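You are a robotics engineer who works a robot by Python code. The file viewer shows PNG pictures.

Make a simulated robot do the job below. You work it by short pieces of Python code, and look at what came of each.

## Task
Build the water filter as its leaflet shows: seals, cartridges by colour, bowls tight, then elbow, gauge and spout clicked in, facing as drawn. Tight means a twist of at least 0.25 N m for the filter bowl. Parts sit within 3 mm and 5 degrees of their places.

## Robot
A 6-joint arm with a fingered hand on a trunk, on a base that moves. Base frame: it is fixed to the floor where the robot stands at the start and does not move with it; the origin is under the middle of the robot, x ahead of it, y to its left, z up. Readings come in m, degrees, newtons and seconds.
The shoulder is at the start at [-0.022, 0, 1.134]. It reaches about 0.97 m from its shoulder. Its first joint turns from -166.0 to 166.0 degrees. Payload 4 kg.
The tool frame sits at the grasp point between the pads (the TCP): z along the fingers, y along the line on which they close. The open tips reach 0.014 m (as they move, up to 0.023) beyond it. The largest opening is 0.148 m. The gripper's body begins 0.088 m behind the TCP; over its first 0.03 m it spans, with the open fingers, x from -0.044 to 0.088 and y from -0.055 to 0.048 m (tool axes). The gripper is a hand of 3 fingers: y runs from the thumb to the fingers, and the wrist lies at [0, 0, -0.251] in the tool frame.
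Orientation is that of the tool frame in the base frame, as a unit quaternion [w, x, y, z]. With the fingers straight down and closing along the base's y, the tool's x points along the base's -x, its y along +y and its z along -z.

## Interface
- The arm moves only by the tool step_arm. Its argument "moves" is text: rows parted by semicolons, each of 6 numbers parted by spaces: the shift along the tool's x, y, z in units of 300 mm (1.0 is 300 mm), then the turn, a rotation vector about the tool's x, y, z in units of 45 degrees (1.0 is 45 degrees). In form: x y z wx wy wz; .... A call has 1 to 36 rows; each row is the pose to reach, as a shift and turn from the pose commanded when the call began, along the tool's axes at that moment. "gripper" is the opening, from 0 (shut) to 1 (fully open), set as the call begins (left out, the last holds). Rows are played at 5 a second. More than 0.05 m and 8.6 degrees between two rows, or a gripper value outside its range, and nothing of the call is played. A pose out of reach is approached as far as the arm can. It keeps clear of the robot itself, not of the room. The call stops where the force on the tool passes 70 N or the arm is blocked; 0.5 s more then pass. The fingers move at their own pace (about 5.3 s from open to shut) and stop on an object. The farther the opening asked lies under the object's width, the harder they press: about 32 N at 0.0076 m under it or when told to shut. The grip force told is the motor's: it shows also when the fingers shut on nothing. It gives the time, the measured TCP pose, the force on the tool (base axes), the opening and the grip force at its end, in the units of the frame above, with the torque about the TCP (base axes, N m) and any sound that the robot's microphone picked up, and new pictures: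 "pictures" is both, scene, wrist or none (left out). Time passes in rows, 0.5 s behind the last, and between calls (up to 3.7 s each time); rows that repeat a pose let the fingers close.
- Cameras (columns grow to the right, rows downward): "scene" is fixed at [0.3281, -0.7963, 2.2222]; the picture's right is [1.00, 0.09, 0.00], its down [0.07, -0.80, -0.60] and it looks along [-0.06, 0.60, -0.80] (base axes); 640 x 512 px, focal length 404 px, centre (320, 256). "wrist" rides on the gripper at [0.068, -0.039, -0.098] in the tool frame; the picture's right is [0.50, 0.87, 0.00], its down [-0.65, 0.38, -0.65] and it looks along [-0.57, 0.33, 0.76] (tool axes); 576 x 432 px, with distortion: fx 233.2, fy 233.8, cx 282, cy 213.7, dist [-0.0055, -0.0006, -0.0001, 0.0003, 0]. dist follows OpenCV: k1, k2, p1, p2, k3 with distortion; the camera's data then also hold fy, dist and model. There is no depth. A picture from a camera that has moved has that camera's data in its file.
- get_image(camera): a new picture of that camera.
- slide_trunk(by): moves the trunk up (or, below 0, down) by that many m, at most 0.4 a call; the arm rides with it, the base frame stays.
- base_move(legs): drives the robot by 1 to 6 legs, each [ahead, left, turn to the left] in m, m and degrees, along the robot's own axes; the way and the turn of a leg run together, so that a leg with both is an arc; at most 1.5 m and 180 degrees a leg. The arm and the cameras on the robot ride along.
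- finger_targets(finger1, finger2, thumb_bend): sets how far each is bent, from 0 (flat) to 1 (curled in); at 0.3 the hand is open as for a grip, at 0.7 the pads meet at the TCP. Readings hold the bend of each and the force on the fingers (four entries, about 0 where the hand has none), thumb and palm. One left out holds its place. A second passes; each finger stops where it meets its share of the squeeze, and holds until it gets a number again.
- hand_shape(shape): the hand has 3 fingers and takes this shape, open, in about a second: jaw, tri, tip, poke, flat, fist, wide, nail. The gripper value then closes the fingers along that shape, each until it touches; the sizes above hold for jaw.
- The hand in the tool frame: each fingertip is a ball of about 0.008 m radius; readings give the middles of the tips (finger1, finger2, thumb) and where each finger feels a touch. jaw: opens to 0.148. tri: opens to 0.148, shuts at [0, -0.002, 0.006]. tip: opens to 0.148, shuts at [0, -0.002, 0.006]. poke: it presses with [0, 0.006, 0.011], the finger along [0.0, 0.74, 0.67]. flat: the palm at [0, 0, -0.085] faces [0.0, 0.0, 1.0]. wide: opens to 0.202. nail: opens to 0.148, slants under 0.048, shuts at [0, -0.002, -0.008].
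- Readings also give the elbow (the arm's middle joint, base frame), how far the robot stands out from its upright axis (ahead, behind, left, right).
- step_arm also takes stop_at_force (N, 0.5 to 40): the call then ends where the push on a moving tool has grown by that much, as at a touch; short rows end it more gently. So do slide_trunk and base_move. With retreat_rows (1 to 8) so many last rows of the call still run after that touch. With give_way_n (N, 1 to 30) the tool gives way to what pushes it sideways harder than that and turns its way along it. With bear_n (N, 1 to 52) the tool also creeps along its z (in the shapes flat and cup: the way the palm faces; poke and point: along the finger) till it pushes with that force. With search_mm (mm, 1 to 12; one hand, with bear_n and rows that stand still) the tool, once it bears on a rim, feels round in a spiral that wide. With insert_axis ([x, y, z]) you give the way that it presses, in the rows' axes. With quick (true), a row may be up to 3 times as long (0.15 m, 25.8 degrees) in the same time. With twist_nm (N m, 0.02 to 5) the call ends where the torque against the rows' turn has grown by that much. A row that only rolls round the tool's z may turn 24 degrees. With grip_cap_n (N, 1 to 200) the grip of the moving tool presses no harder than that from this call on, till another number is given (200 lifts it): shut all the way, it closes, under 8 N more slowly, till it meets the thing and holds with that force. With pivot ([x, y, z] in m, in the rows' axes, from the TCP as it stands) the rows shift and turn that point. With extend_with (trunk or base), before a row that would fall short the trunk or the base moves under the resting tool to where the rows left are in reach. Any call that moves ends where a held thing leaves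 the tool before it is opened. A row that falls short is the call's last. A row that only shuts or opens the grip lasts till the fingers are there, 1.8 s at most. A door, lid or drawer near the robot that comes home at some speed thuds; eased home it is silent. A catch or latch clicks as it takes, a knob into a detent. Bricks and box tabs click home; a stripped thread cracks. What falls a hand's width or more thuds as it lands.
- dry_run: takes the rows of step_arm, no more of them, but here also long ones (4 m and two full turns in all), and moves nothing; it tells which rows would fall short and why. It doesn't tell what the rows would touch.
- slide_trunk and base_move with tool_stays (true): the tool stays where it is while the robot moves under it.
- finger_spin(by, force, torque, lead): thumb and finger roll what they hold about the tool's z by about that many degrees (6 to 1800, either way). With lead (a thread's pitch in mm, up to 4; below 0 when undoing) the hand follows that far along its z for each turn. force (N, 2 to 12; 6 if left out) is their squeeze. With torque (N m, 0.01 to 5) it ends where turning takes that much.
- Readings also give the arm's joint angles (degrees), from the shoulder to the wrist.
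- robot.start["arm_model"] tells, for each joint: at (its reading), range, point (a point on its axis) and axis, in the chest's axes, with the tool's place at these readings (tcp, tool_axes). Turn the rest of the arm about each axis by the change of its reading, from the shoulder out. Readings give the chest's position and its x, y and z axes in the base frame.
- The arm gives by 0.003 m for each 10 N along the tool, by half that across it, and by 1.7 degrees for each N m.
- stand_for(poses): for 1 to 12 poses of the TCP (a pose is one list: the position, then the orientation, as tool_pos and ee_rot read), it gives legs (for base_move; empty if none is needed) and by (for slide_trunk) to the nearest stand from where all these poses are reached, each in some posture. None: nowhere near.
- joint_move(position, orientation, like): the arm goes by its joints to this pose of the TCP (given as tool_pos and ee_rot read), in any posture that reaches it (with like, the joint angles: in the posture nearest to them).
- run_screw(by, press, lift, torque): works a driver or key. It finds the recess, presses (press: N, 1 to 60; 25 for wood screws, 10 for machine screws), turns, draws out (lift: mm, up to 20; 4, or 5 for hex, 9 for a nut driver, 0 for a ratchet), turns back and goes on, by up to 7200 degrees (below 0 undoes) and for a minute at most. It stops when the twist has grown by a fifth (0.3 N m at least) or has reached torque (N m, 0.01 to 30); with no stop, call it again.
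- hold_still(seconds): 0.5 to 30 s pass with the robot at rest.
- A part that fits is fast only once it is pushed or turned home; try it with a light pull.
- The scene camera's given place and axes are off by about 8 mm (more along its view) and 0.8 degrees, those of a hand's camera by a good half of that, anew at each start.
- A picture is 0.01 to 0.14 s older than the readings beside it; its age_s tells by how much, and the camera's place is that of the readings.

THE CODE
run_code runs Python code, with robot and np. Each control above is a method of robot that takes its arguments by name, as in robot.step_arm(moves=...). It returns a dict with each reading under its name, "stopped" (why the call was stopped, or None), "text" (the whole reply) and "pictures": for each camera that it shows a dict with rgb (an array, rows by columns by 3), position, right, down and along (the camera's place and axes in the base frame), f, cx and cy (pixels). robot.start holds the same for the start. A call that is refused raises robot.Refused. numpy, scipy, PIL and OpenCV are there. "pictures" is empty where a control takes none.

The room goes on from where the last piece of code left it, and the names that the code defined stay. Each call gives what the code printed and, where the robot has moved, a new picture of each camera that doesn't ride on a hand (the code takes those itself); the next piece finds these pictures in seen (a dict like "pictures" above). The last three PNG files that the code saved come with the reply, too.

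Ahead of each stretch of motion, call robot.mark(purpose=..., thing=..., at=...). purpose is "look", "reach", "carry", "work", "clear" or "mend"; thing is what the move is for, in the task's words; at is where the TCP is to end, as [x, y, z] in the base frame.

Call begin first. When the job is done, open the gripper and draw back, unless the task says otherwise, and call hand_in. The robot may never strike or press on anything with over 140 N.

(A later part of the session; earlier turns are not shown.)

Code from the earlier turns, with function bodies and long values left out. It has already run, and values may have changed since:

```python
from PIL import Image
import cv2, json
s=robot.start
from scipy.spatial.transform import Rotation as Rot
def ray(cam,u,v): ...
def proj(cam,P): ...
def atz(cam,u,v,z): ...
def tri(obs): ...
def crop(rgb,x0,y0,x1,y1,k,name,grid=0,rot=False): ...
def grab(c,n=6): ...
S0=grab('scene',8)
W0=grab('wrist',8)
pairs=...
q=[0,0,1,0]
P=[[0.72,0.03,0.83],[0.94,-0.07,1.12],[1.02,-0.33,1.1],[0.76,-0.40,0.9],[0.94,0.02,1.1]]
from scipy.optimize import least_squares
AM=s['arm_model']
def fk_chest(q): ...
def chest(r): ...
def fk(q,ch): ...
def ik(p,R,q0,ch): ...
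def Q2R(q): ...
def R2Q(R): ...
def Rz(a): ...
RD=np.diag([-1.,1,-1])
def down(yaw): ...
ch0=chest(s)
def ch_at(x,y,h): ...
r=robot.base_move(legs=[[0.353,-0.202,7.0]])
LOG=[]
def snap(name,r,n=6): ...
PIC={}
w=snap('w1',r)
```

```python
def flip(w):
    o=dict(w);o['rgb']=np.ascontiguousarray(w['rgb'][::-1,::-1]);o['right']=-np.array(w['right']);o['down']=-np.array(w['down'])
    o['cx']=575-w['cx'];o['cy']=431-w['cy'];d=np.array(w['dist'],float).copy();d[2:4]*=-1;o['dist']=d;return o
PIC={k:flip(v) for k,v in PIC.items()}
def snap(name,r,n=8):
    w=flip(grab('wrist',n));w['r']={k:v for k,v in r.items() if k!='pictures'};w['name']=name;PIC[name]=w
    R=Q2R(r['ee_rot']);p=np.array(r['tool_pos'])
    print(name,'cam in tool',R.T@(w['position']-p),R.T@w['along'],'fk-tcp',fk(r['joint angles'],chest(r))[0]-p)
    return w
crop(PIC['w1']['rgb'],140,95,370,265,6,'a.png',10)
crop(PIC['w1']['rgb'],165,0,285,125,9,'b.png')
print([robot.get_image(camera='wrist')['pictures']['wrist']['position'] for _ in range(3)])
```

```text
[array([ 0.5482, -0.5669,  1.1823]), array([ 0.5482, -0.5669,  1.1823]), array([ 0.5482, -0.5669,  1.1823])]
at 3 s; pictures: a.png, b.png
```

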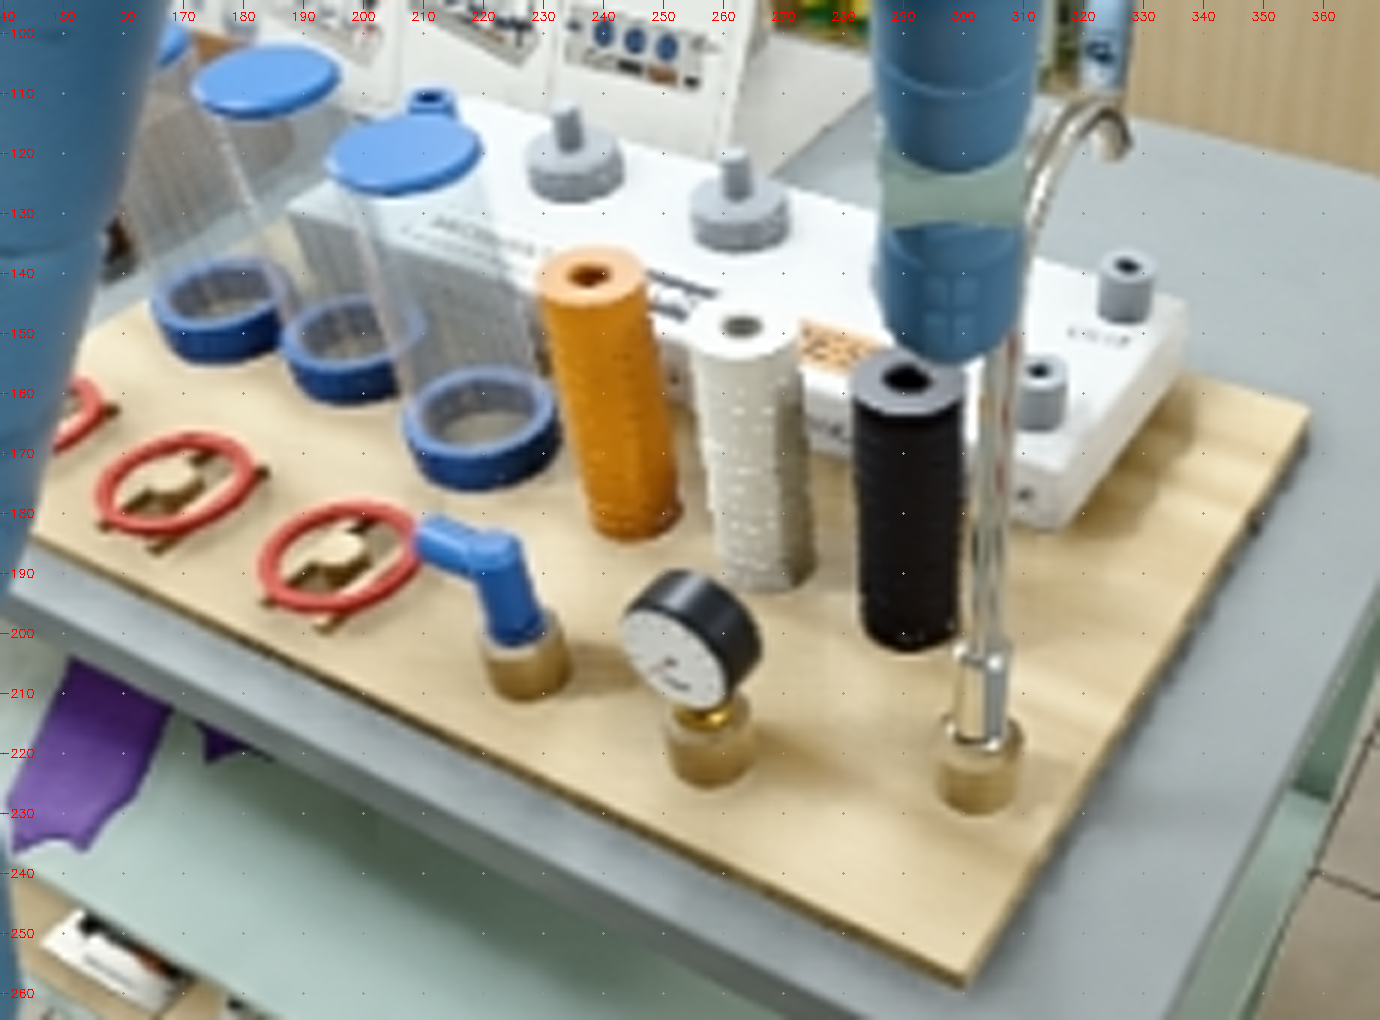

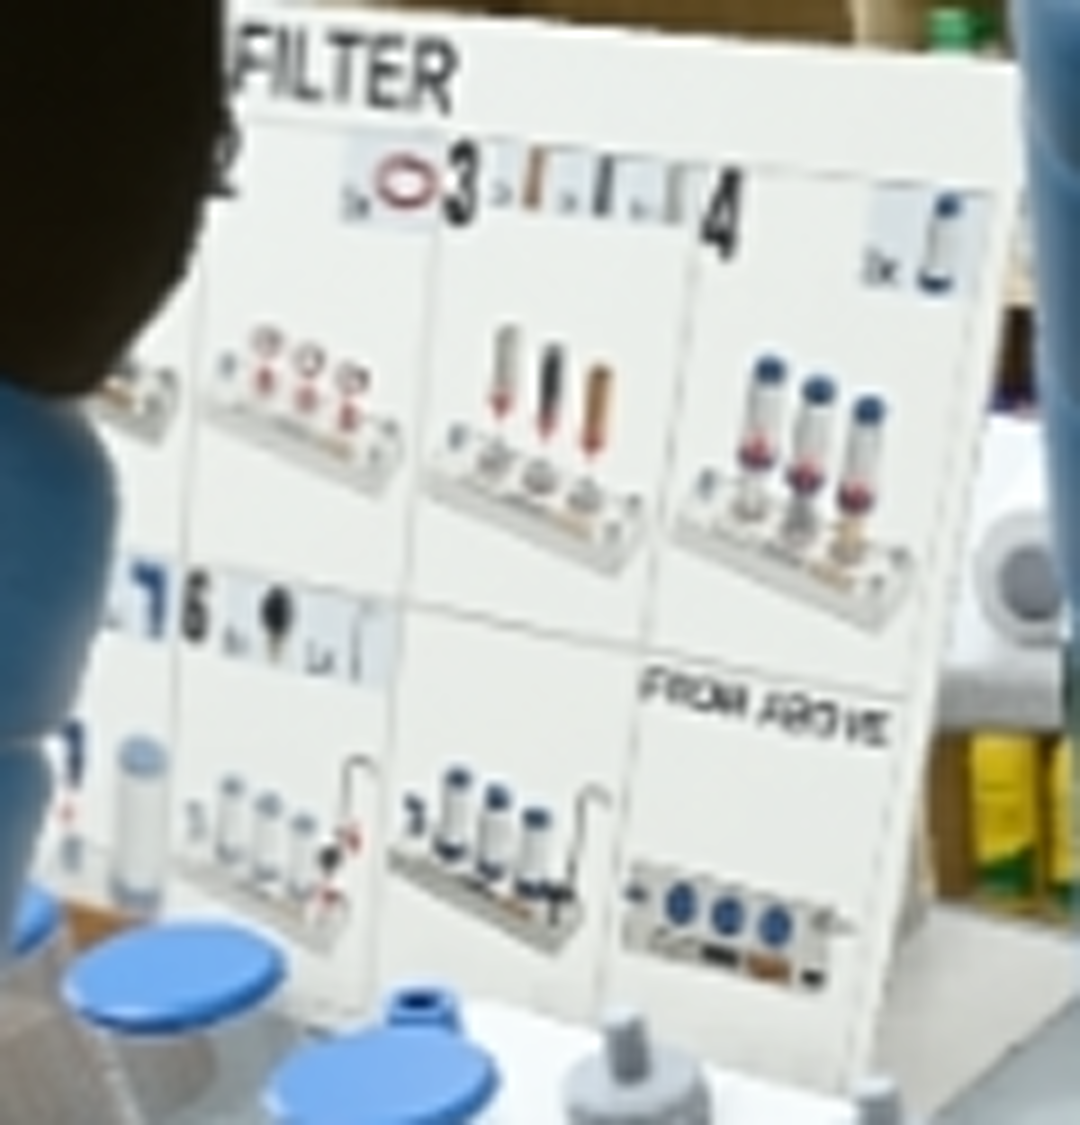

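```python
w0=PIC['w0'];w1=PIC['w1']
p1={'orange':(237.8,140.2),'white':(263,148.7),'black':(290.5,157.5),'bowl3':(206.8,119.7),'ring3':(196.7,187.3),'cR':(300.3,257)}
for k in p1:
    a,b=pairs[k];print(k,*tri([(w0,575-b[0],431-b[1]),(w1,*p1[k])]),'| scene+w1',*tri([(S0,*a),(w1,*p1[k])]))
CMD={'p':np.array(r['tool_pos']),'R':down(7.1)}
def pose(r): return np.array(r['tool_pos']),Q2R(r['ee_rot'])
def yaw_of(R): return np.degrees(np.arctan2(-R[0,1],R[1,1]))
def rows_of(poses):
    p0,R0=CMD['p'],CMD['R'];out=[];prev=np.zeros(3)
    for p,R in poses:
        d=R0.T@(np.array(p)-p0)/0.3;w=Rot.from_matrix(R0.T@R).as_rotvec(degrees=True)
        n=np.linalg.norm(w)
        if n>90:
            w2=w*(n-360)/n
            if np.linalg.norm(w2-prev)<np.linalg.norm(w-prev): w=w2
        prev=w
        out.append(' '.join('%.5f'%x for x in np.r_[d,w/45]))
    return '; '.join(out)
def path(wps,step=0.035,astep=7.5,blend=0.03,ease=True,roll=None):
    # wps: list of (pos,R); rounded corners, eased ends
    P=[CMD['p']]+[np.array(w[0],float) for w in wps];Rs=[CMD['R']]+[w[1] for w in wps]
    dp=[];dr=[]
    for i in range(len(P)-1):
        rv=Rot.from_matrix(Rs[i].T@Rs[i+1]).as_rotvec()
        a=astep
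        if np.linalg.norm(rv[:2])<1e-4: a=roll or 14
        L=max(np.linalg.norm(P[i+1]-P[i])/step,np.degrees(np.linalg.norm(rv))/a,1e-3);n=max(int(round(L*100)),1)
        for t in np.arange(n)/n: dp.append(P[i]+(P[i+1]-P[i])*t);dr.append(Rs[i]@Rot.from_rotvec(rv*t).as_matrix())
    dp.append(P[-1]);dr.append(Rs[-1]);dp=np.array(dp);N=len(dp)
    if len(wps)>1 and blend:
        h=int(blend/step*100);cs=np.vstack([np.zeros(3),np.cumsum(dp,0)]);o=dp.copy()
        for i in range(N):
            k=min(h,i,N-1-i);o[i]=(cs[i+k+1]-cs[i-k])/(2*k+1)
        dp=o
    L=(N-1)/100
    if ease and L>1.0:
        m=max(int(np.ceil(L-1.0)),0);wt=np.array([.5]+[1]*m+[.5])
        if L>3: m=int(np.ceil(L-2.2));wt=np.array([.35,.75]+[1]*m+[.75,.35])
    else: wt=np.ones(max(int(np.ceil(L)),1))
    ts=np.cumsum(wt)/wt.sum()
    return [(dp[int(round(t*(N-1)))],dr[int(round(t*(N-1)))]) for t in ts]
def brief(r):
    p,R=pose(r)
    print('t',r['t'],'stop',r['stopped'],'| p',p,'err',p-CMD['p'],'yaw %.1f'%yaw_of(R),'z',R[:2,2],'| F',r['wrist_force'],'M',r['moment'],'| w',r['grip_width'],'gf',r['gripper_force'],r['finger forces'],'| q',r['joint angles'])
    known=('t:','tool_pos','ee_rot','wrist_force','moment','grip_width','gripper_force','shape','bend','finger forces','joint angles','elbow','trunk travel','robot x','stands out','chest')
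    for l in r['text'].split('\n'):
        if not l.startswith(known): print('   ',l)
def play(poses,**kw):
    global r
    r=robot.step_arm(moves=rows_of(poses),**kw)
    CMD['p'],CMD['R']=np.array(poses[-1][0],float),poses[-1][1]
    brief(r);LOG.append((CMD['p'].copy(),CMD['R'].copy(),{k:v for k,v in r.items() if k!='pictures'}))
    return r
def G(w): return float(np.clip(w/0.148,0,1))
print(r['ee_rot'],yaw_of(Q2R(r['ee_rot'])))
```

```text
orange [ 0.8153 -0.227   0.931 ] [0.0011, 0.0011] | scene+w1 [ 0.8378 -0.1931  0.9087] [0.0031, 0.0031]
white [ 0.8236 -0.2865  0.9314] [0.0005, 0.0005] | scene+w1 [ 0.848  -0.2553  0.907 ] [0.0044, 0.0044]
black [ 0.8314 -0.3468  0.932 ] [0.001, 0.001] | scene+w1 [ 0.8553 -0.32    0.9094] [0.0062, 0.0062]
bowl3 [ 0.8064 -0.1529  0.9544] [0.0011, 0.0011] | scene+w1 [ 0.8288 -0.1146  0.9348] [0.0012, 0.0012]
ring3 [ 0.7249 -0.1703  0.8408] [0.0009, 0.0009] | scene+w1 [ 0.7474 -0.122   0.8003] [0.0009, 0.0009]
cR [ 0.7266 -0.4479  0.8286] [0.0004, 0.0004] | scene+w1 [ 0.7512 -0.4202  0.7758] [0.0096, 0.0096]
[0.0, -0.062, 0.998, 0.0] 7.109777338762722
at 3 s; pictures: none, as the robot has not moved
```

```python
robot.mark(purpose='reach',thing='seal',at=[0.725,-0.17,0.846])
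play(path([([0.69,-0.26,0.995],down(27))],step=0.045),gripper=G(0.08))
w=snap('w2',r);crop(w['rgb'],0,0,576,432,2,'a.png',20)
play(path([([0.722,-0.172,0.915],down(37))]))
w=snap('w3',r);crop(w['rgb'],0,0,576,432,2,'b.png',20)
```

```text
t 5.0 stop None | p [ 0.6911 -0.2579  0.9942] err [ 0.0011  0.0021 -0.0008] yaw 26.8 z [-0.0039 -0.0009] | F [0.1, -0.6, -0.1] M [-0.01, -0.01, -0.01] | w 0.0803 gf 0.0 [0.1, 0.1, 0.1, 0.0, 0.1, 0.0] | q [20.4, 5.2, 0.0, 129.9, 3.9, 38.6, -132.9]
    fingertips: [[0.0405, 0.0238, 0.0055], [-0.0413, 0.0233, 0.0063], [-0.0001, -0.0474, 0.0056]]
    joints allow a turn about the tool's z of: [300.0, -40.0]
w2 cam in tool [ 0.068  -0.0381 -0.0967] [-0.5659  0.3271  0.7567] fk-tcp [-0.0017 -0.0003 -0.0009]
t 6.6 stop None | p [ 0.722  -0.1709  0.9162] err [0.     0.0011 0.0012] yaw 37.1 z [ 0.0013 -0.0038] | F [0.2, 0.3, 0.1] M [0.03, -0.02, 0.0] | w 0.0804 gf 0.1 [0.0, 0.1, 0.1, 0.0, 0.1, 0.0] | q [5.6, 17.5, 0.0, 128.6, 1.1, 26.7, -126.4]
    fingertips: [[0.0405, 0.0238, 0.0055], [-0.0413, 0.0233, 0.0063], [-0.0001, -0.0474, 0.0056]]
    joints allow a turn about the tool's z of: [300.0, -40.0]
w3 cam in tool [ 0.069  -0.0386 -0.0959] [-0.5675  0.3256  0.7562] fk-tcp [-0.0004 -0.0008 -0.0001]
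at 7 s; pictures: scene, a.png, b.png
```

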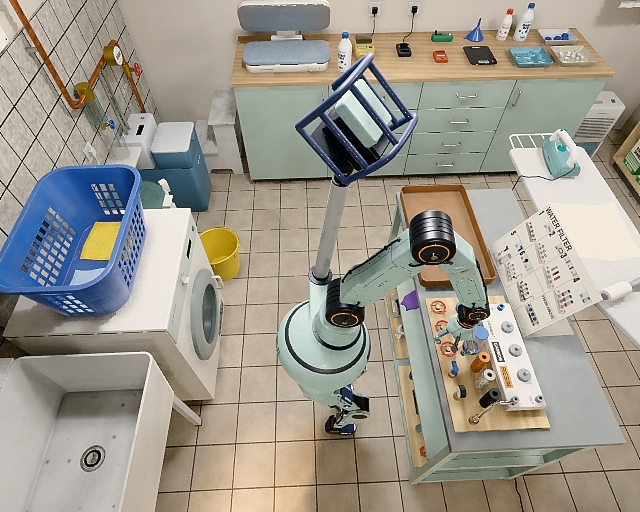

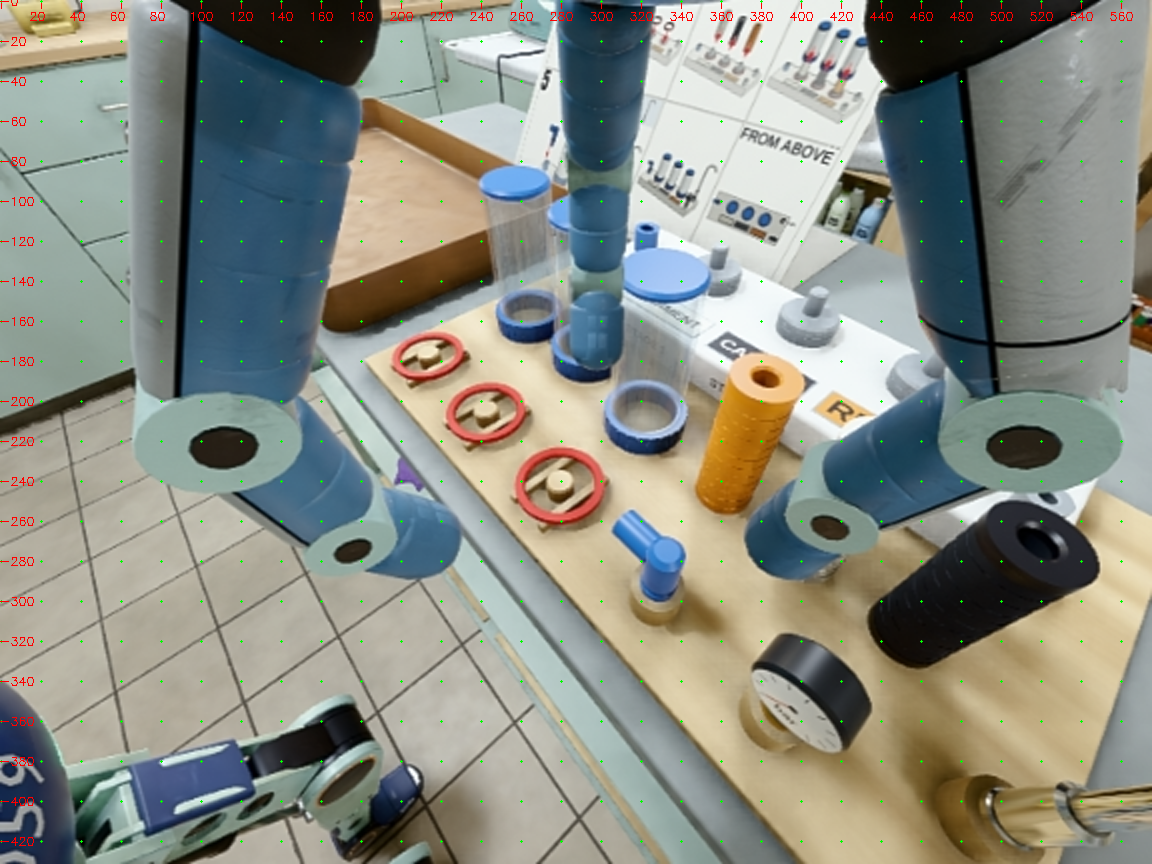

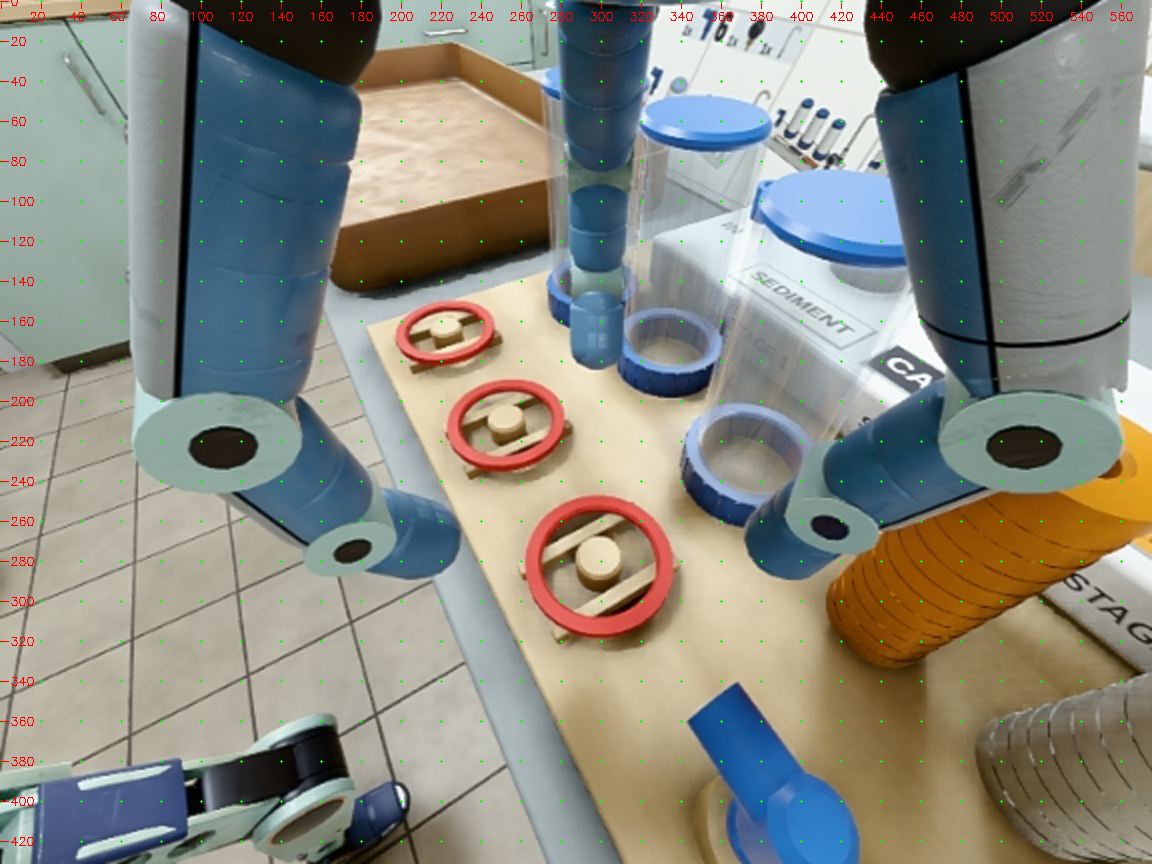

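```python
def toolcam(w):
    o=dict(w);o['position']=np.array([0.0682,-0.0382,-0.0966]);
    R=np.array([[0.4995,0.8663,-0.0014],[-0.6556,0.377,-0.6543],[-0.5663,0.3276,0.7563]])
    o['right']=-R[0];o['down']=-R[1];o['along']=R[2];return o
tc=toolcam(PIC['w3'])
def onplane(cam,u,v,n,c):
    o,d=ray(cam,u,v);return o+d*(c-o@n)/(d@n)
e1=np.array([np.cos(np.pi/6),.5,0]);n1=np.array([.5,-np.cos(np.pi/6),0])
et=np.array([0,-1.,0]);nt=np.array([1.,0,0])
for nm,uv in {'f1mid':(111,223),'f1mid_out':(66,220),'f1dist':(176,275),'f1dist_out':(152,277),'f1 distlow':(168,287),'f1mid open':(96,223),'f1dist open':(118,295)}.items():
    P=onplane(tc,*uv,n1,0.009);print(nm,'r %.4f z %.4f'%(P@e1,P[2]))
for nm,uv in {'tmid':(511.5,223),'tmid_out':(561,220),'tdist':(414.5,263.5)}.items():
    P=onplane(tc,*uv,nt,0.009);print(nm,'r %.4f z %.4f'%(P@et,P[2]))
print(proj(tc,r['fingertips']))
crop(PIC['w3']['rgb'],140,140,450,340,4,'a.png',10)
crop(PIC['w2']['rgb'],180,70,480,320,4,'b.png',10)
```

```text
f1mid r 0.0622 z -0.0490
f1mid_out r 0.0691 z -0.0543
f1dist r 0.0579 z -0.0153
f1dist_out r 0.0644 z -0.0202
f1 distlow r 0.0628 z -0.0102
f1mid open r 0.0648 z -0.0506
f1dist open r 0.0762 z -0.0185
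tmid r 0.0671 z -0.0518
tmid_out r 0.0737 z -0.0568
tdist r 0.0551 z -0.0213
[[211.2081 269.4512]
 [295.2741 176.906 ]
 [380.0583 270.1429]]
at 7 s; pictures: a.png, b.png
```

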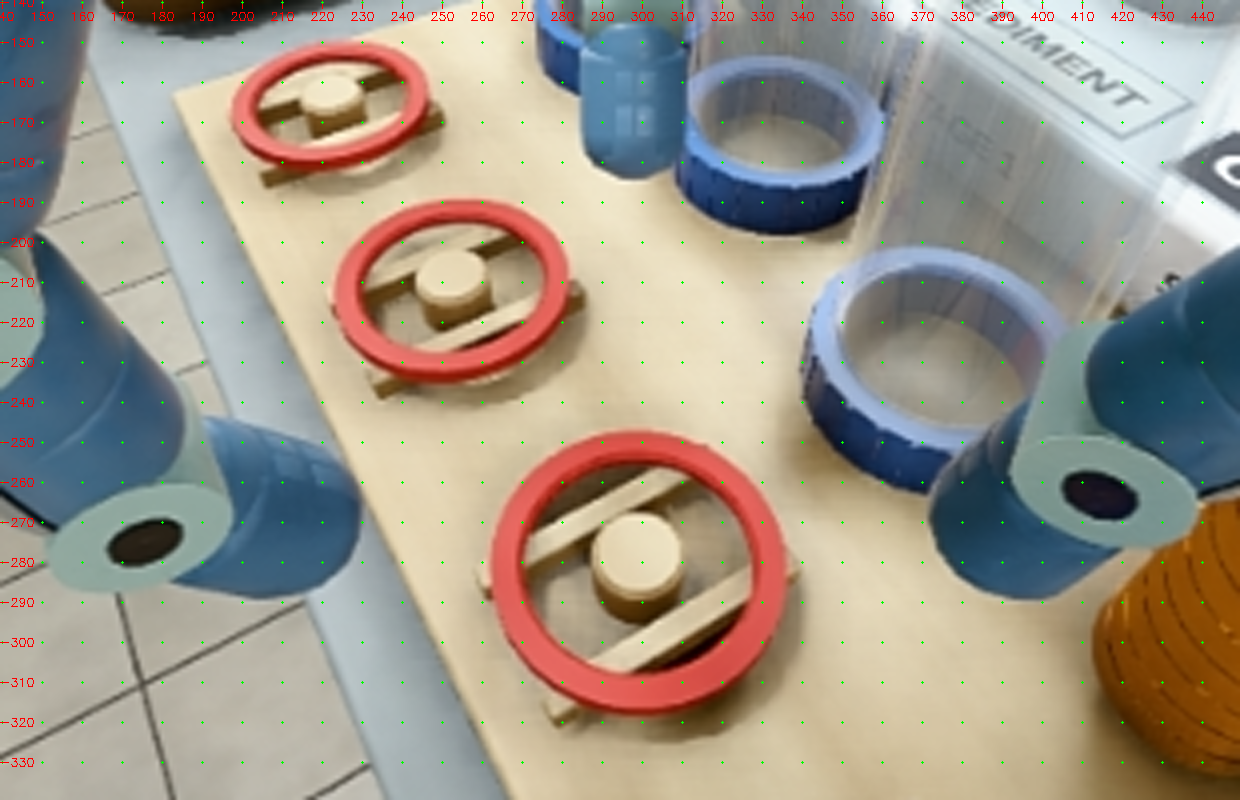

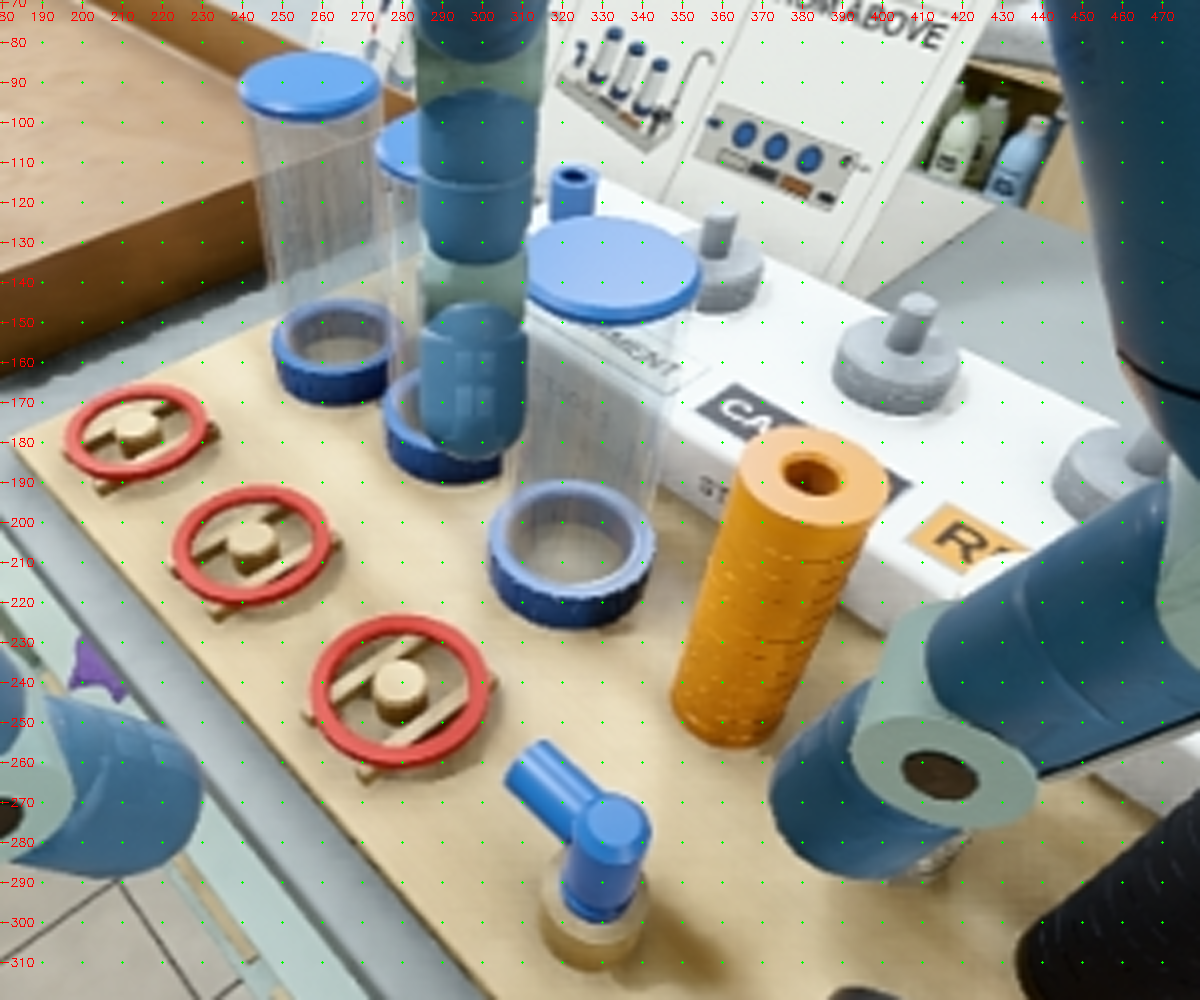

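```python
from scipy.ndimage import map_coordinates, gaussian_filter, gaussian_filter1d
RC0=np.array([[-0.4995,-0.8663,0.0],[0.6552,-0.3778,0.6543],[-0.5668,0.3268,0.7563]]).T
U_,_,V_=np.linalg.svd(RC0);RC0=U_@V_;PC0=np.array([0.0682,-0.0382,-0.0966])
HE=np.zeros(6)
def camR(w):
    M=np.array([w['right'],w['down'],w['along']]).T;U,_,V=np.linalg.svd(M);return U@V
def tcp_est(w):
    # tool pose: mean of the camera record and the tool reading
    p,R=pose(w['r']);R2=camR(w)@RC0.T;Rm=Rot.from_matrix([R,R2]).mean().as_matrix()
    return (p+(np.array(w['position'])-Rm@PC0))/2,Rm
def mkcam(w,p,R,he=None):
    he=HE if he is None else he
    Rc=R@RC0@Rot.from_rotvec(he[3:]).as_matrix();o=dict(w)
    o['position']=p+R@(PC0+he[:3]);o['right'],o['down'],o['along']=Rc.T;return o
def C(n,he=None):
    w=PIC[n];return mkcam(w,*(w.get('pose') or tcp_est(w)),he)
def T(n,he=None): return mkcam(PIC[n],np.zeros(3),np.eye(3),he)
def norm_pts(w,uv):
    K=np.array([[w['f'],0,w['cx']],[0,w['fy'],w['cy']],[0,0,1.]])
    x=cv2.undistortPoints(np.array(uv,float).reshape(-1,1,2),K,np.array(w['dist'],float)).reshape(-1,2)
    d=np.c_[x,np.ones(len(x))];return d/np.linalg.norm(d,axis=1)[:,None]
def rays(cam,dn): return np.array(cam['position']),dn@np.array([cam['right'],cam['down'],cam['along']])
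def edges(rgb,pts,nrm,h=3.0,minc=6,fn=None,sign=0):
    im=rgb.astype(float) if fn is None else fn(rgb.astype(float))[...,None]
    ts=np.arange(-h-1,h+1.01,.1);out=[];ok=[]
    for p,n in zip(pts,nrm):
        q=p+ts[:,None]*n
        if q.min()<1 or q[:,0].max()>rgb.shape[1]-2 or q[:,1].max()>rgb.shape[0]-2: out.append(p);ok.append(False);continue
        pr=np.array([map_coordinates(im[...,c],[q[:,1],q[:,0]],order=1) for c in range(im.shape[2])])
        g=gaussian_filter1d(pr,5,axis=1,order=1,mode='nearest')*10
        m=np.linalg.norm(g,axis=0) if not sign else sign*g.sum(0)
        i=10+np.argmax(m[10:-10]);out.append(p+ts[i]*n);ok.append(m[i]>minc and 10<i<len(ts)-11)
    return np.array(out),np.array(ok)
def circ(c,rad,a0=0,a1=360,n=60,R=None):
    a=np.radians(np.linspace(a0,a1,n,endpoint=(a1-a0<360)));P=np.c_[np.cos(a),np.sin(a),0*a]*rad
    if R is not None: P=P@R.T
    return np.array(c)+P
def redness(im): return (im[...,0]-im[...,1])-0.6*np.abs(im[...,1]-im[...,2])
def ring_pts(w,cam,c,Rm=0.025):
    k=4;rd=cv2.resize(redness(w['rgb'].astype(np.float32)),None,fx=k,fy=k,interpolation=cv2.INTER_LINEAR)
    m=np.zeros(rd.shape,np.uint8);cv2.fillPoly(m,[((proj(cam,circ(c,Rm+0.012))+.5)*k).astype(np.int32)],1)
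    lev=np.percentile(rd[(m>0)&(rd>40)],50)/2
    cs,_=cv2.findContours(((rd>lev)&(m>0)).astype(np.uint8),cv2.RETR_LIST,cv2.CHAIN_APPROX_NONE)
    pts=np.vstack([c_[::6,0] for c_ in cs if len(c_)>100]);return (pts+.5)/k-.5
def d_torus(o,d,c,Rm,R=None):
    P=circ(c,Rm,n=240,R=R)-o
    return np.sqrt(np.maximum((P**2).sum(1)[None]-(d@P.T)**2,0).min(1))
def d_circle(o,d,c,rad,R=None):
    # signed distance (m, across the ray) from a circle's edge
    o=o-np.array(c)
    if R is not None: o=o@R;d=d@R
    X=o+d*(-o[2]/d[:,2])[:,None];rr=np.linalg.norm(X[:,:2],axis=1);e=X/rr[:,None];t=np.c_[-e[:,1],e[:,0],0*rr]
    nn=np.cross(d,t);nn/=np.linalg.norm(nn,axis=1)[:,None]
    return (rr-rad)*np.abs((nn*e).sum(1))
def show(w,box,k,name,pts=(),lines=(),grid=10):
    x0,y0,x1,y1=box;crop(w['rgb'],x0,y0,x1,y1,k,name,grid);im=np.array(Image.open(name))
    cols=[(255,255,0),(255,0,255),(0,255,255),(0,255,0),(255,128,0)]
    for j,L in enumerate(lines): cv2.polylines(im,[((np.atleast_2d(L)-[x0,y0]+.5)*k*16).astype(np.int32)],False,cols[(j+1)%5],1,cv2.LINE_AA,4)
    for j,Pp in enumerate(pts):
        for p in np.atleast_2d(Pp): cv2.circle(im,tuple(((p-[x0,y0]+.5)*k).astype(int).tolist()),2,cols[j%5],-1)
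    Image.fromarray(im).save(name)
ring0={3:tri([(C('w2'),279.7,242),(C('w3'),299.3,281)])[0],2:tri([(C('w2'),242.6,205),(C('w3'),252.6,211)])[0],1:tri([(C('w2'),213.5,177),(C('w3'),222.3,165)])[0]}
print(ring0)
RP={}
for i in ring0:
    for n in ('w1','w2','w3'):
        if (i,n)==(1,'w1'): continue
        RP[i,n]=ring_pts(PIC[n],C(n),ring0[i])
for i in ring0:
    ks=[k for k in RP if k[0]==i];rs=[rays(C(k[1]),norm_pts(PIC[k[1]],RP[k])) for k in ks]
    o=least_squares(lambda x:np.concatenate([d_torus(o,d,x[:3],x[3])-x[4] for o,d in rs])*1e3,np.r_[ring0[i],.025,.0025],loss='soft_l1',f_scale=.3,x_scale=1e-3)
    print(i,o.x,np.std(o.fun))
show(PIC['w3'],(190,140,350,330),6,'a.png',[RP[i,'w3'] for i in (1,2,3)])
crop(np.hstack([PIC['w3']['rgb'][230:300,170:240],PIC['w3']['rgb'][130:200,265:335],PIC['w3']['rgb'][230:300,360:430]]),0,0,210,70,7,'b.png',10)
crop(np.hstack([PIC['w1']['rgb'][260:340,90:170],PIC['w1']['rgb'][100:180,260:340],PIC['w1']['rgb'][260:340,440:520]]),0,0,240,80,6,'c.png',10)
```

```text
{3: array([ 0.7257, -0.172 ,  0.8471]), 2: array([ 0.7132, -0.0915,  0.8506]), 1: array([0.7028, 0.0051, 0.8397])}
3 [ 0.7277 -0.1676  0.8405  0.0259  0.0035] 0.6872207401072574
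2 [ 0.7156 -0.0804  0.8388  0.0262  0.0035] 0.5906916798255964
1 [0.7033 0.0063 0.8384 0.0264 0.0034] 0.5408493755303851
at 7 s; pictures: a.png, b.png, c.png
```

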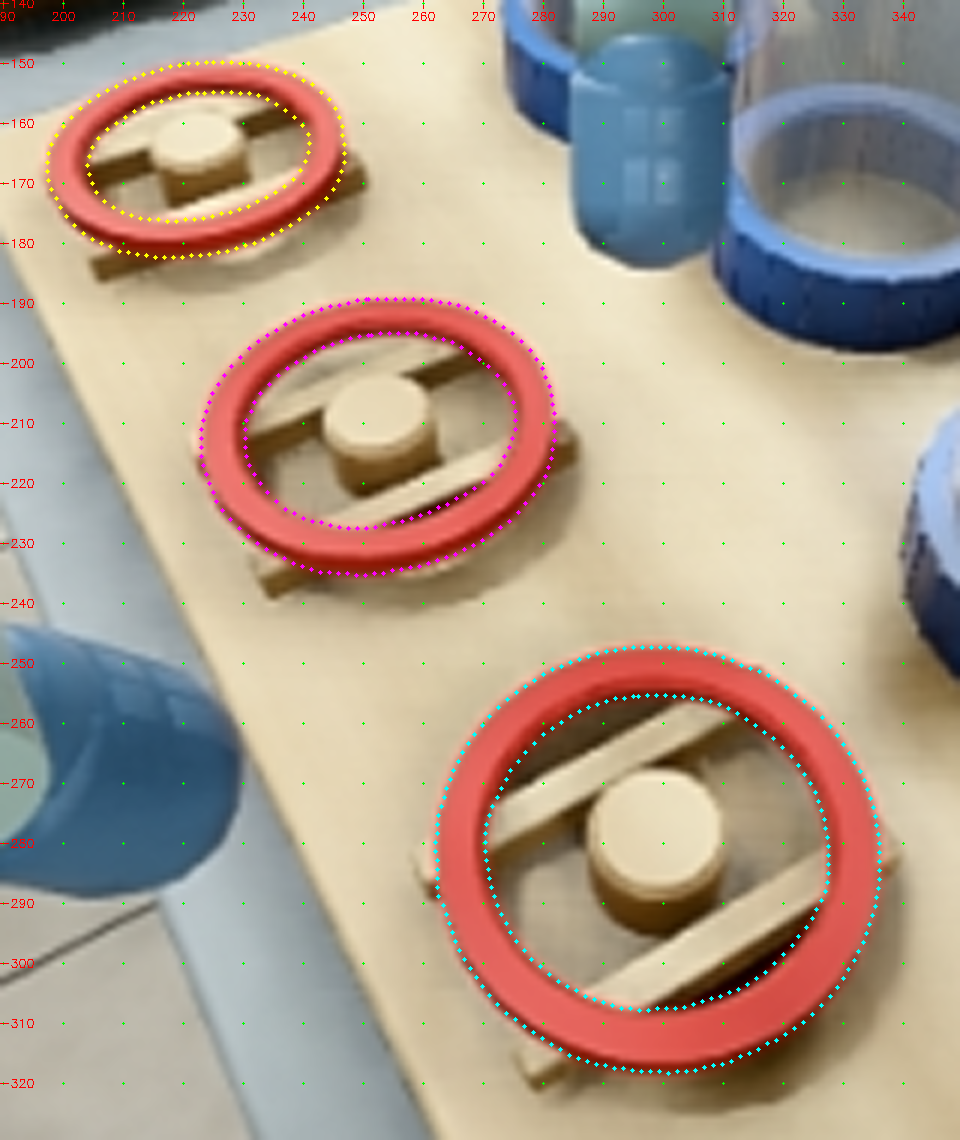

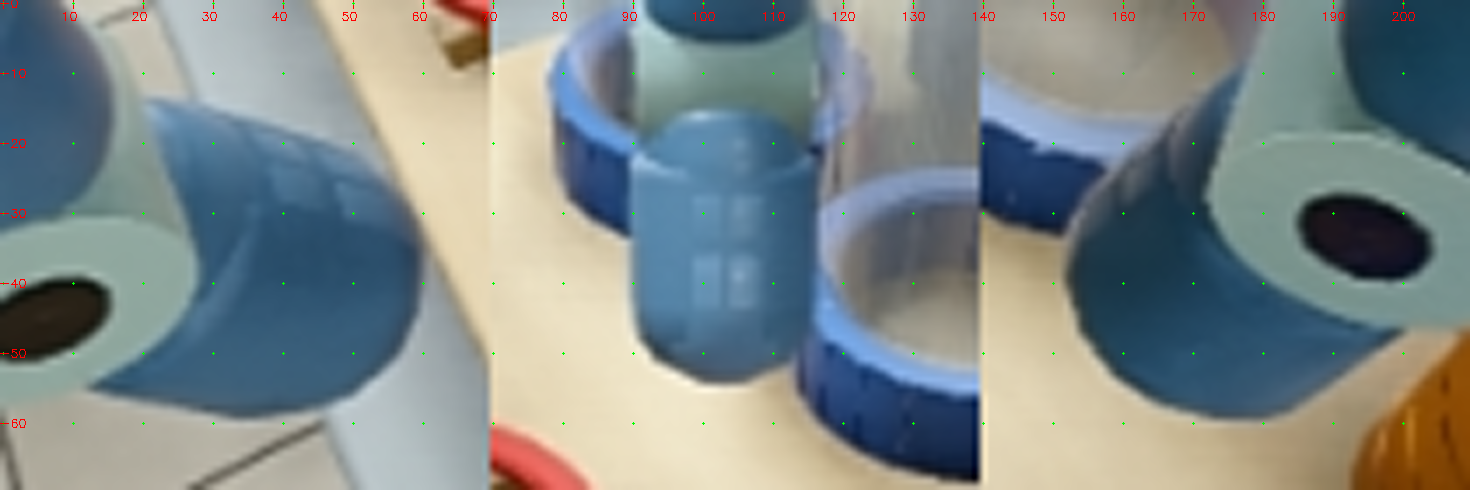

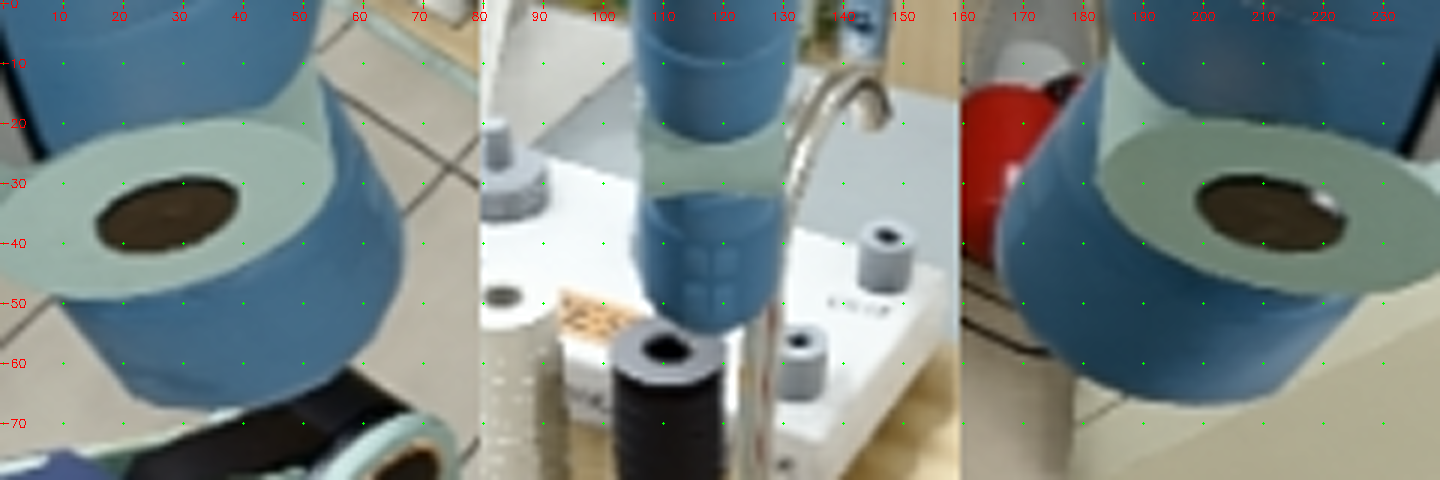

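```python
TIPS={('w3',0):[(226.6,258),(229.5,265.2),(228.8,273.8),(223.8,281.6),(216.6,287.4)],('w3',1):[(285.2,175.2),(288.8,181.6),(297.4,184.4),(306.6,181.6),(310.5,175.9)],('w3',2):[(373.1,261.6),(371.8,268.8),(374.5,278.1),(381.6,285.9),(388.1,288.6)],
('w1',0):[(153.7,314.5),(146.2,322),(132.8,327),(121.2,327.8)],('w1',1):[(285.7,144.5),(289.5,152),(297,155.2),(306.2,151.5)],('w1',2):[(448.7,311.2),(459.5,322.8),(472.8,326.7),(484.5,326.7)]}
# named scalar parameters; observations refer to them
PAR={'ringR':.026,'ringt':.0035,'ringz':.8395,'tipr':.0085}
for i,c in {1:(.7033,.0063),2:(.7156,-.0804),3:(.7277,-.1676)}.items(): PAR[f'ring{i}x'],PAR[f'ring{i}y']=c
OBS={}
def addobs(key,kind,view,names,uv,sig=.3,nmax=24):
    uv=np.atleast_2d(np.array(uv,float))
    if len(uv)>nmax: uv=uv[np.linspace(0,len(uv)-1,nmax).astype(int)]
    OBS[key,view]=dict(kind=kind,view=view,names=names,uv=uv,dn=norm_pts(PIC[view],uv),sig=sig)
for (i,n),uv in RP.items(): addobs(f'ring{i}','torus',n,[f'ring{i}x',f'ring{i}y','ringz','ringR','ringt'],uv)
def addpt(name,obs,z=None,sig=.4):
    if name+'x' not in PAR:
        P,_=tri([(C(n),*uv) for n,uv in obs.items()]);PAR[name+'x'],PAR[name+'y']=P[:2];PAR.setdefault(z or name+'z',P[2])
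    for n,uv in obs.items(): addobs(name,'pt',n,[name+'x',name+'y',z or name+'z'],uv,sig)
f0=lambda k:(575-pairs[k][1][0],431-pairs[k][1][1])
addpt('orange',{'w0':f0('orange'),'w1':p1['orange'],'w2':(382.6,188.2)},'cartz')
addpt('white',{'w0':f0('white'),'w1':p1['white']},'cartz')
addpt('black',{'w0':f0('black'),'w1':p1['black'],'w2':(520.5,271)},'cartz')
addpt('bowl3',{'w0':f0('bowl3'),'w1':p1['bowl3']},'bowlz',.6)
addpt('cR',{'w0':f0('cR'),'w1':p1['cR']},'boardz',.7)
addpt('cL',{'w0':f0('cL'),'w2':(181.7,179.3),'w3':(182.8,162.5)},'boardz',.7)
def d_tor(o,d,c,Rm):
    X=o-c+d*((c[2]-o[2])/d[:,2])[:,None];a=np.arctan2(X[:,1],X[:,0])
    for _ in range(4):
        e=np.c_[np.cos(a),np.sin(a),0*a];t=np.c_[-np.sin(a),np.cos(a),0*a]*Rm
        v=c+e*Rm-o;v-=d*(v*d).sum(1)[:,None];t-=d*(t*d).sum(1)[:,None];a=a-(v*t).sum(1)/(t*t).sum(1)
    return np.linalg.norm(v,axis=1)
def resid(ob,cam,v):
    o,d=rays(cam,ob['dn']);c=np.array(v[:3]);D=np.linalg.norm(c-o);k=233/D/ob['sig']
    if ob['kind']=='pt': return (proj(cam,c)-ob['uv'][0])/ob['sig']
    if ob['kind']=='torus': return (d_tor(o,d,c,v[3])-v[4])*k
    if ob['kind']=='circle': return d_circle(o,d,c,v[3])*k
    if ob['kind']=='cyl':
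        nn=np.c_[-d[:,1],d[:,0]];nn/=np.linalg.norm(nn,axis=1)[:,None];return (np.abs(nn@(c-o)[:2])-v[3])*k
def bundle(free_views=None,he_free=True,names=None,verbose=True):
    global HE
    obs=[o for o in OBS.values() if free_views is None or o['view'] in free_views or (names and set(o['names'])&set(names))]
    views=sorted({o['view'] for o in obs});fv=views if free_views is None else list(free_views)
    if names is None: names=sorted({n for o in obs for n in o['names']}) if free_views is None else []
    base={n:tcp_est(PIC[n]) for n in views};tdn={k:norm_pts(PIC[k[0]],v) for k,v in TIPS.items()}
    def unpack(x):
        he=x[:6] if he_free else HE;ps={}
        for n in views:
            if n in fv: j=6+6*fv.index(n);ps[n]=(base[n][0]+x[j:j+3],Rot.from_rotvec(x[j+3:j+6]).as_matrix()@base[n][1])
            else: ps[n]=PIC[n].get('pose') or base[n]
        par=dict(PAR);par.update(zip(names,x[6+6*len(fv):]));return he,ps,par
    def f(x,split=False):
        he,ps,par=unpack(x);cams={n:mkcam(PIC[n],*ps[n],he) for n in views}
        out=[resid(o,cams[o['view']],[par[n] for n in o['names']]) for o in obs]
        if split: return out
        if he_free:
            for (n,i),dn in tdn.items():
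                o,d=rays(T(n,he),dn);P=np.array(PIC[n]['r']['fingertips'][i])-o
                out.append((np.linalg.norm(np.cross(d,P),axis=1)-par['tipr'])/.0006)
            out.append([(par['tipr']-.0085)/.0005])
        out.append(x[:6]/[.004,.004,.004,.008,.008,.008]);out.append((x[6:6+6*len(fv)].reshape(-1,6)/[.0006,.0006,.0006,.002,.002,.002]).ravel())
        return np.concatenate(out)
    if he_free: names=names+['tipr']
    x0=np.r_[HE,np.zeros(6*len(fv)),[PAR[n] for n in names]]
    for j,n in enumerate(fv):
        if 'pose' in PIC[n]: x0[6+6*j:12+6*j]=np.r_[PIC[n]['pose'][0]-base[n][0],Rot.from_matrix(PIC[n]['pose'][1]@base[n][1].T).as_rotvec()]
    o=least_squares(f,x0,loss='soft_l1',f_scale=2,x_scale=1e-3,max_nfev=25)
    he,ps,par=unpack(o.x);HE=np.array(he);PAR.update(par);sd=np.sqrt(np.diag(np.linalg.pinv(o.jac.T@o.jac)))
    for n in fv: PIC[n]['pose']=ps[n]
    if verbose:
        if he_free: print('HE mm',HE[:3]*1e3,'deg',np.degrees(HE[3:]),'sd',sd[:3]*1e3,np.degrees(sd[3:6]))
        for j,n in enumerate(fv): print(n,'dp',(o.x[6+6*j:9+6*j]*1e3).round(1),np.degrees(o.x[9+6*j:12+6*j]).round(2),'p',ps[n][0])
        print(', '.join('%s %.4f(%.1f)'%(n,PAR[n],s_*1e3) for n,s_ in zip(names,sd[6+6*len(fv):])))
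        print('worst',sorted([(round(float(np.sqrt(np.mean(e**2))),1),ob['names'][0],ob['view']) for e,ob in zip(f(o.x,True),obs)])[::-1][:5])
bundle()
for (n,i),uv in TIPS.items():
    o,d=rays(T(n),norm_pts(PIC[n],uv));print(n,i,(np.linalg.norm(np.cross(d,np.array(PIC[n]['r']['fingertips'][i])-o),axis=1)*1e3).round(1))
```

```text
HE mm [-0.5057  3.2067  4.2328] deg [-0.0509  0.1147  0.1218] sd [0.3896 0.3431 0.6457] [0.1151 0.1219 0.1262]
w0 dp [0.  0.3 0.4] [ 0.12 -0.18  0.13] p [ 0.203  -0.3693  1.086 ]
w1 dp [-0.   0.1  0.2] [ 0.03 -0.05  0.06] p [ 0.6111 -0.5204  1.086 ]
w2 dp [-0.3 -0.4 -0.7] [-0.12  0.06 -0.04] p [ 0.6908 -0.2582  0.9936]
w3 dp [ 0.3 -0.1 -0. ] [-0.13 -0.   -0.01] p [ 0.7221 -0.1714  0.9158]
blackx 0.8326(1.2), blacky -0.3445(0.7), boardz 0.8273(1.8), bowl3x 0.8074(2.5), bowl3y -0.1507(2.6), bowlz 0.9515(1.8), cLx 0.6571(1.1), cLy 0.0410(2.6), cRx 0.7258(1.8), cRy -0.4456(1.2), cartz 0.9290(1.2), orangex 0.8154(1.1), orangey -0.2249(1.0), ring1x 0.7022(0.8), ring1y 0.0032(1.6), ring2x 0.7143(0.7), ring2y -0.0810(1.2), ring3x 0.7265(0.7), ring3y -0.1659(0.8), ringR 0.0257(0.1), ringt 0.0035(0.0), ringz 0.8370(1.2), whitex 0.8234(1.5), whitey -0.2848(1.2), tipr 0.0081(0.2)
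worst [(1.1, 'ring3x', 'w1'), (1.1, 'ring1x', 'w3'), (1.0, 'ring2x', 'w3'), (0.9, 'cLx', 'w0'), (0.8, 'ring3x', 'w3')]
w3 0 [7.9 7.8 7.8 7.9 8.6]
w3 1 [8.8 8.2 7.1 7.6 8.2]
w3 2 [7.4 7.3 7.6 8.3 8.7]
w1 0 [9.7 9.  7.8 7.6]
w1 1 [9.5 8.8 8.2 8.2]
w1 2 [8.1 8.  7.7 8.2]
at 7 s; pictures: none, as the robot has not moved
```

```python
play(path([([0.7262,-0.1668,0.8437],down(37))]),gripper=G(0.072))
w=snap('w4',r)
c=lambda n,z:np.array([PAR[n+'x'],PAR[n+'y'],PAR[z]])
show(w,(100,80,500,380),3,'a.png',lines=[proj(C('w4'),circ(c('ring3','ringz'),PAR['ringR'],n=61,a1=359.9)),proj(C('w4'),circ(c('ring2','ringz'),PAR['ringR'],n=61,a1=359.9))],pts=[proj(T('w4'),r['fingertips'])],grid=20)
```

```text
t 7.7 stop None | p [ 0.726  -0.1671  0.846 ] err [-0.0002 -0.0003  0.0023] yaw 37.1 z [0.0063 0.    ] | F [-0.5, -0.2, 8.2] M [0.05, -0.12, -0.05] | w 0.0711 gf 0.0 [0.1, 4.6, 0.1, 0.0, 3.7, 0.0] | q [4.9, 28.3, 0.0, 127.9, 2.0, 16.5, -126.6]
    fingertips: [[0.0377, 0.0221, 0.0058], [-0.0372, 0.0226, 0.0055], [0.0005, -0.0436, 0.006]]
    touch: [-, [-0.0375, 0.0226, 0.0146], [0.0013, -0.0471, 0.0145]]
    joints allow a turn about the tool's z of: [300.0, -40.0]
w4 cam in tool [ 0.0661 -0.0367 -0.0982] [-0.5657  0.3261  0.7574] fk-tcp [-0.      0.0005  0.0001]
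at 8 s; pictures: scene, a.png
```

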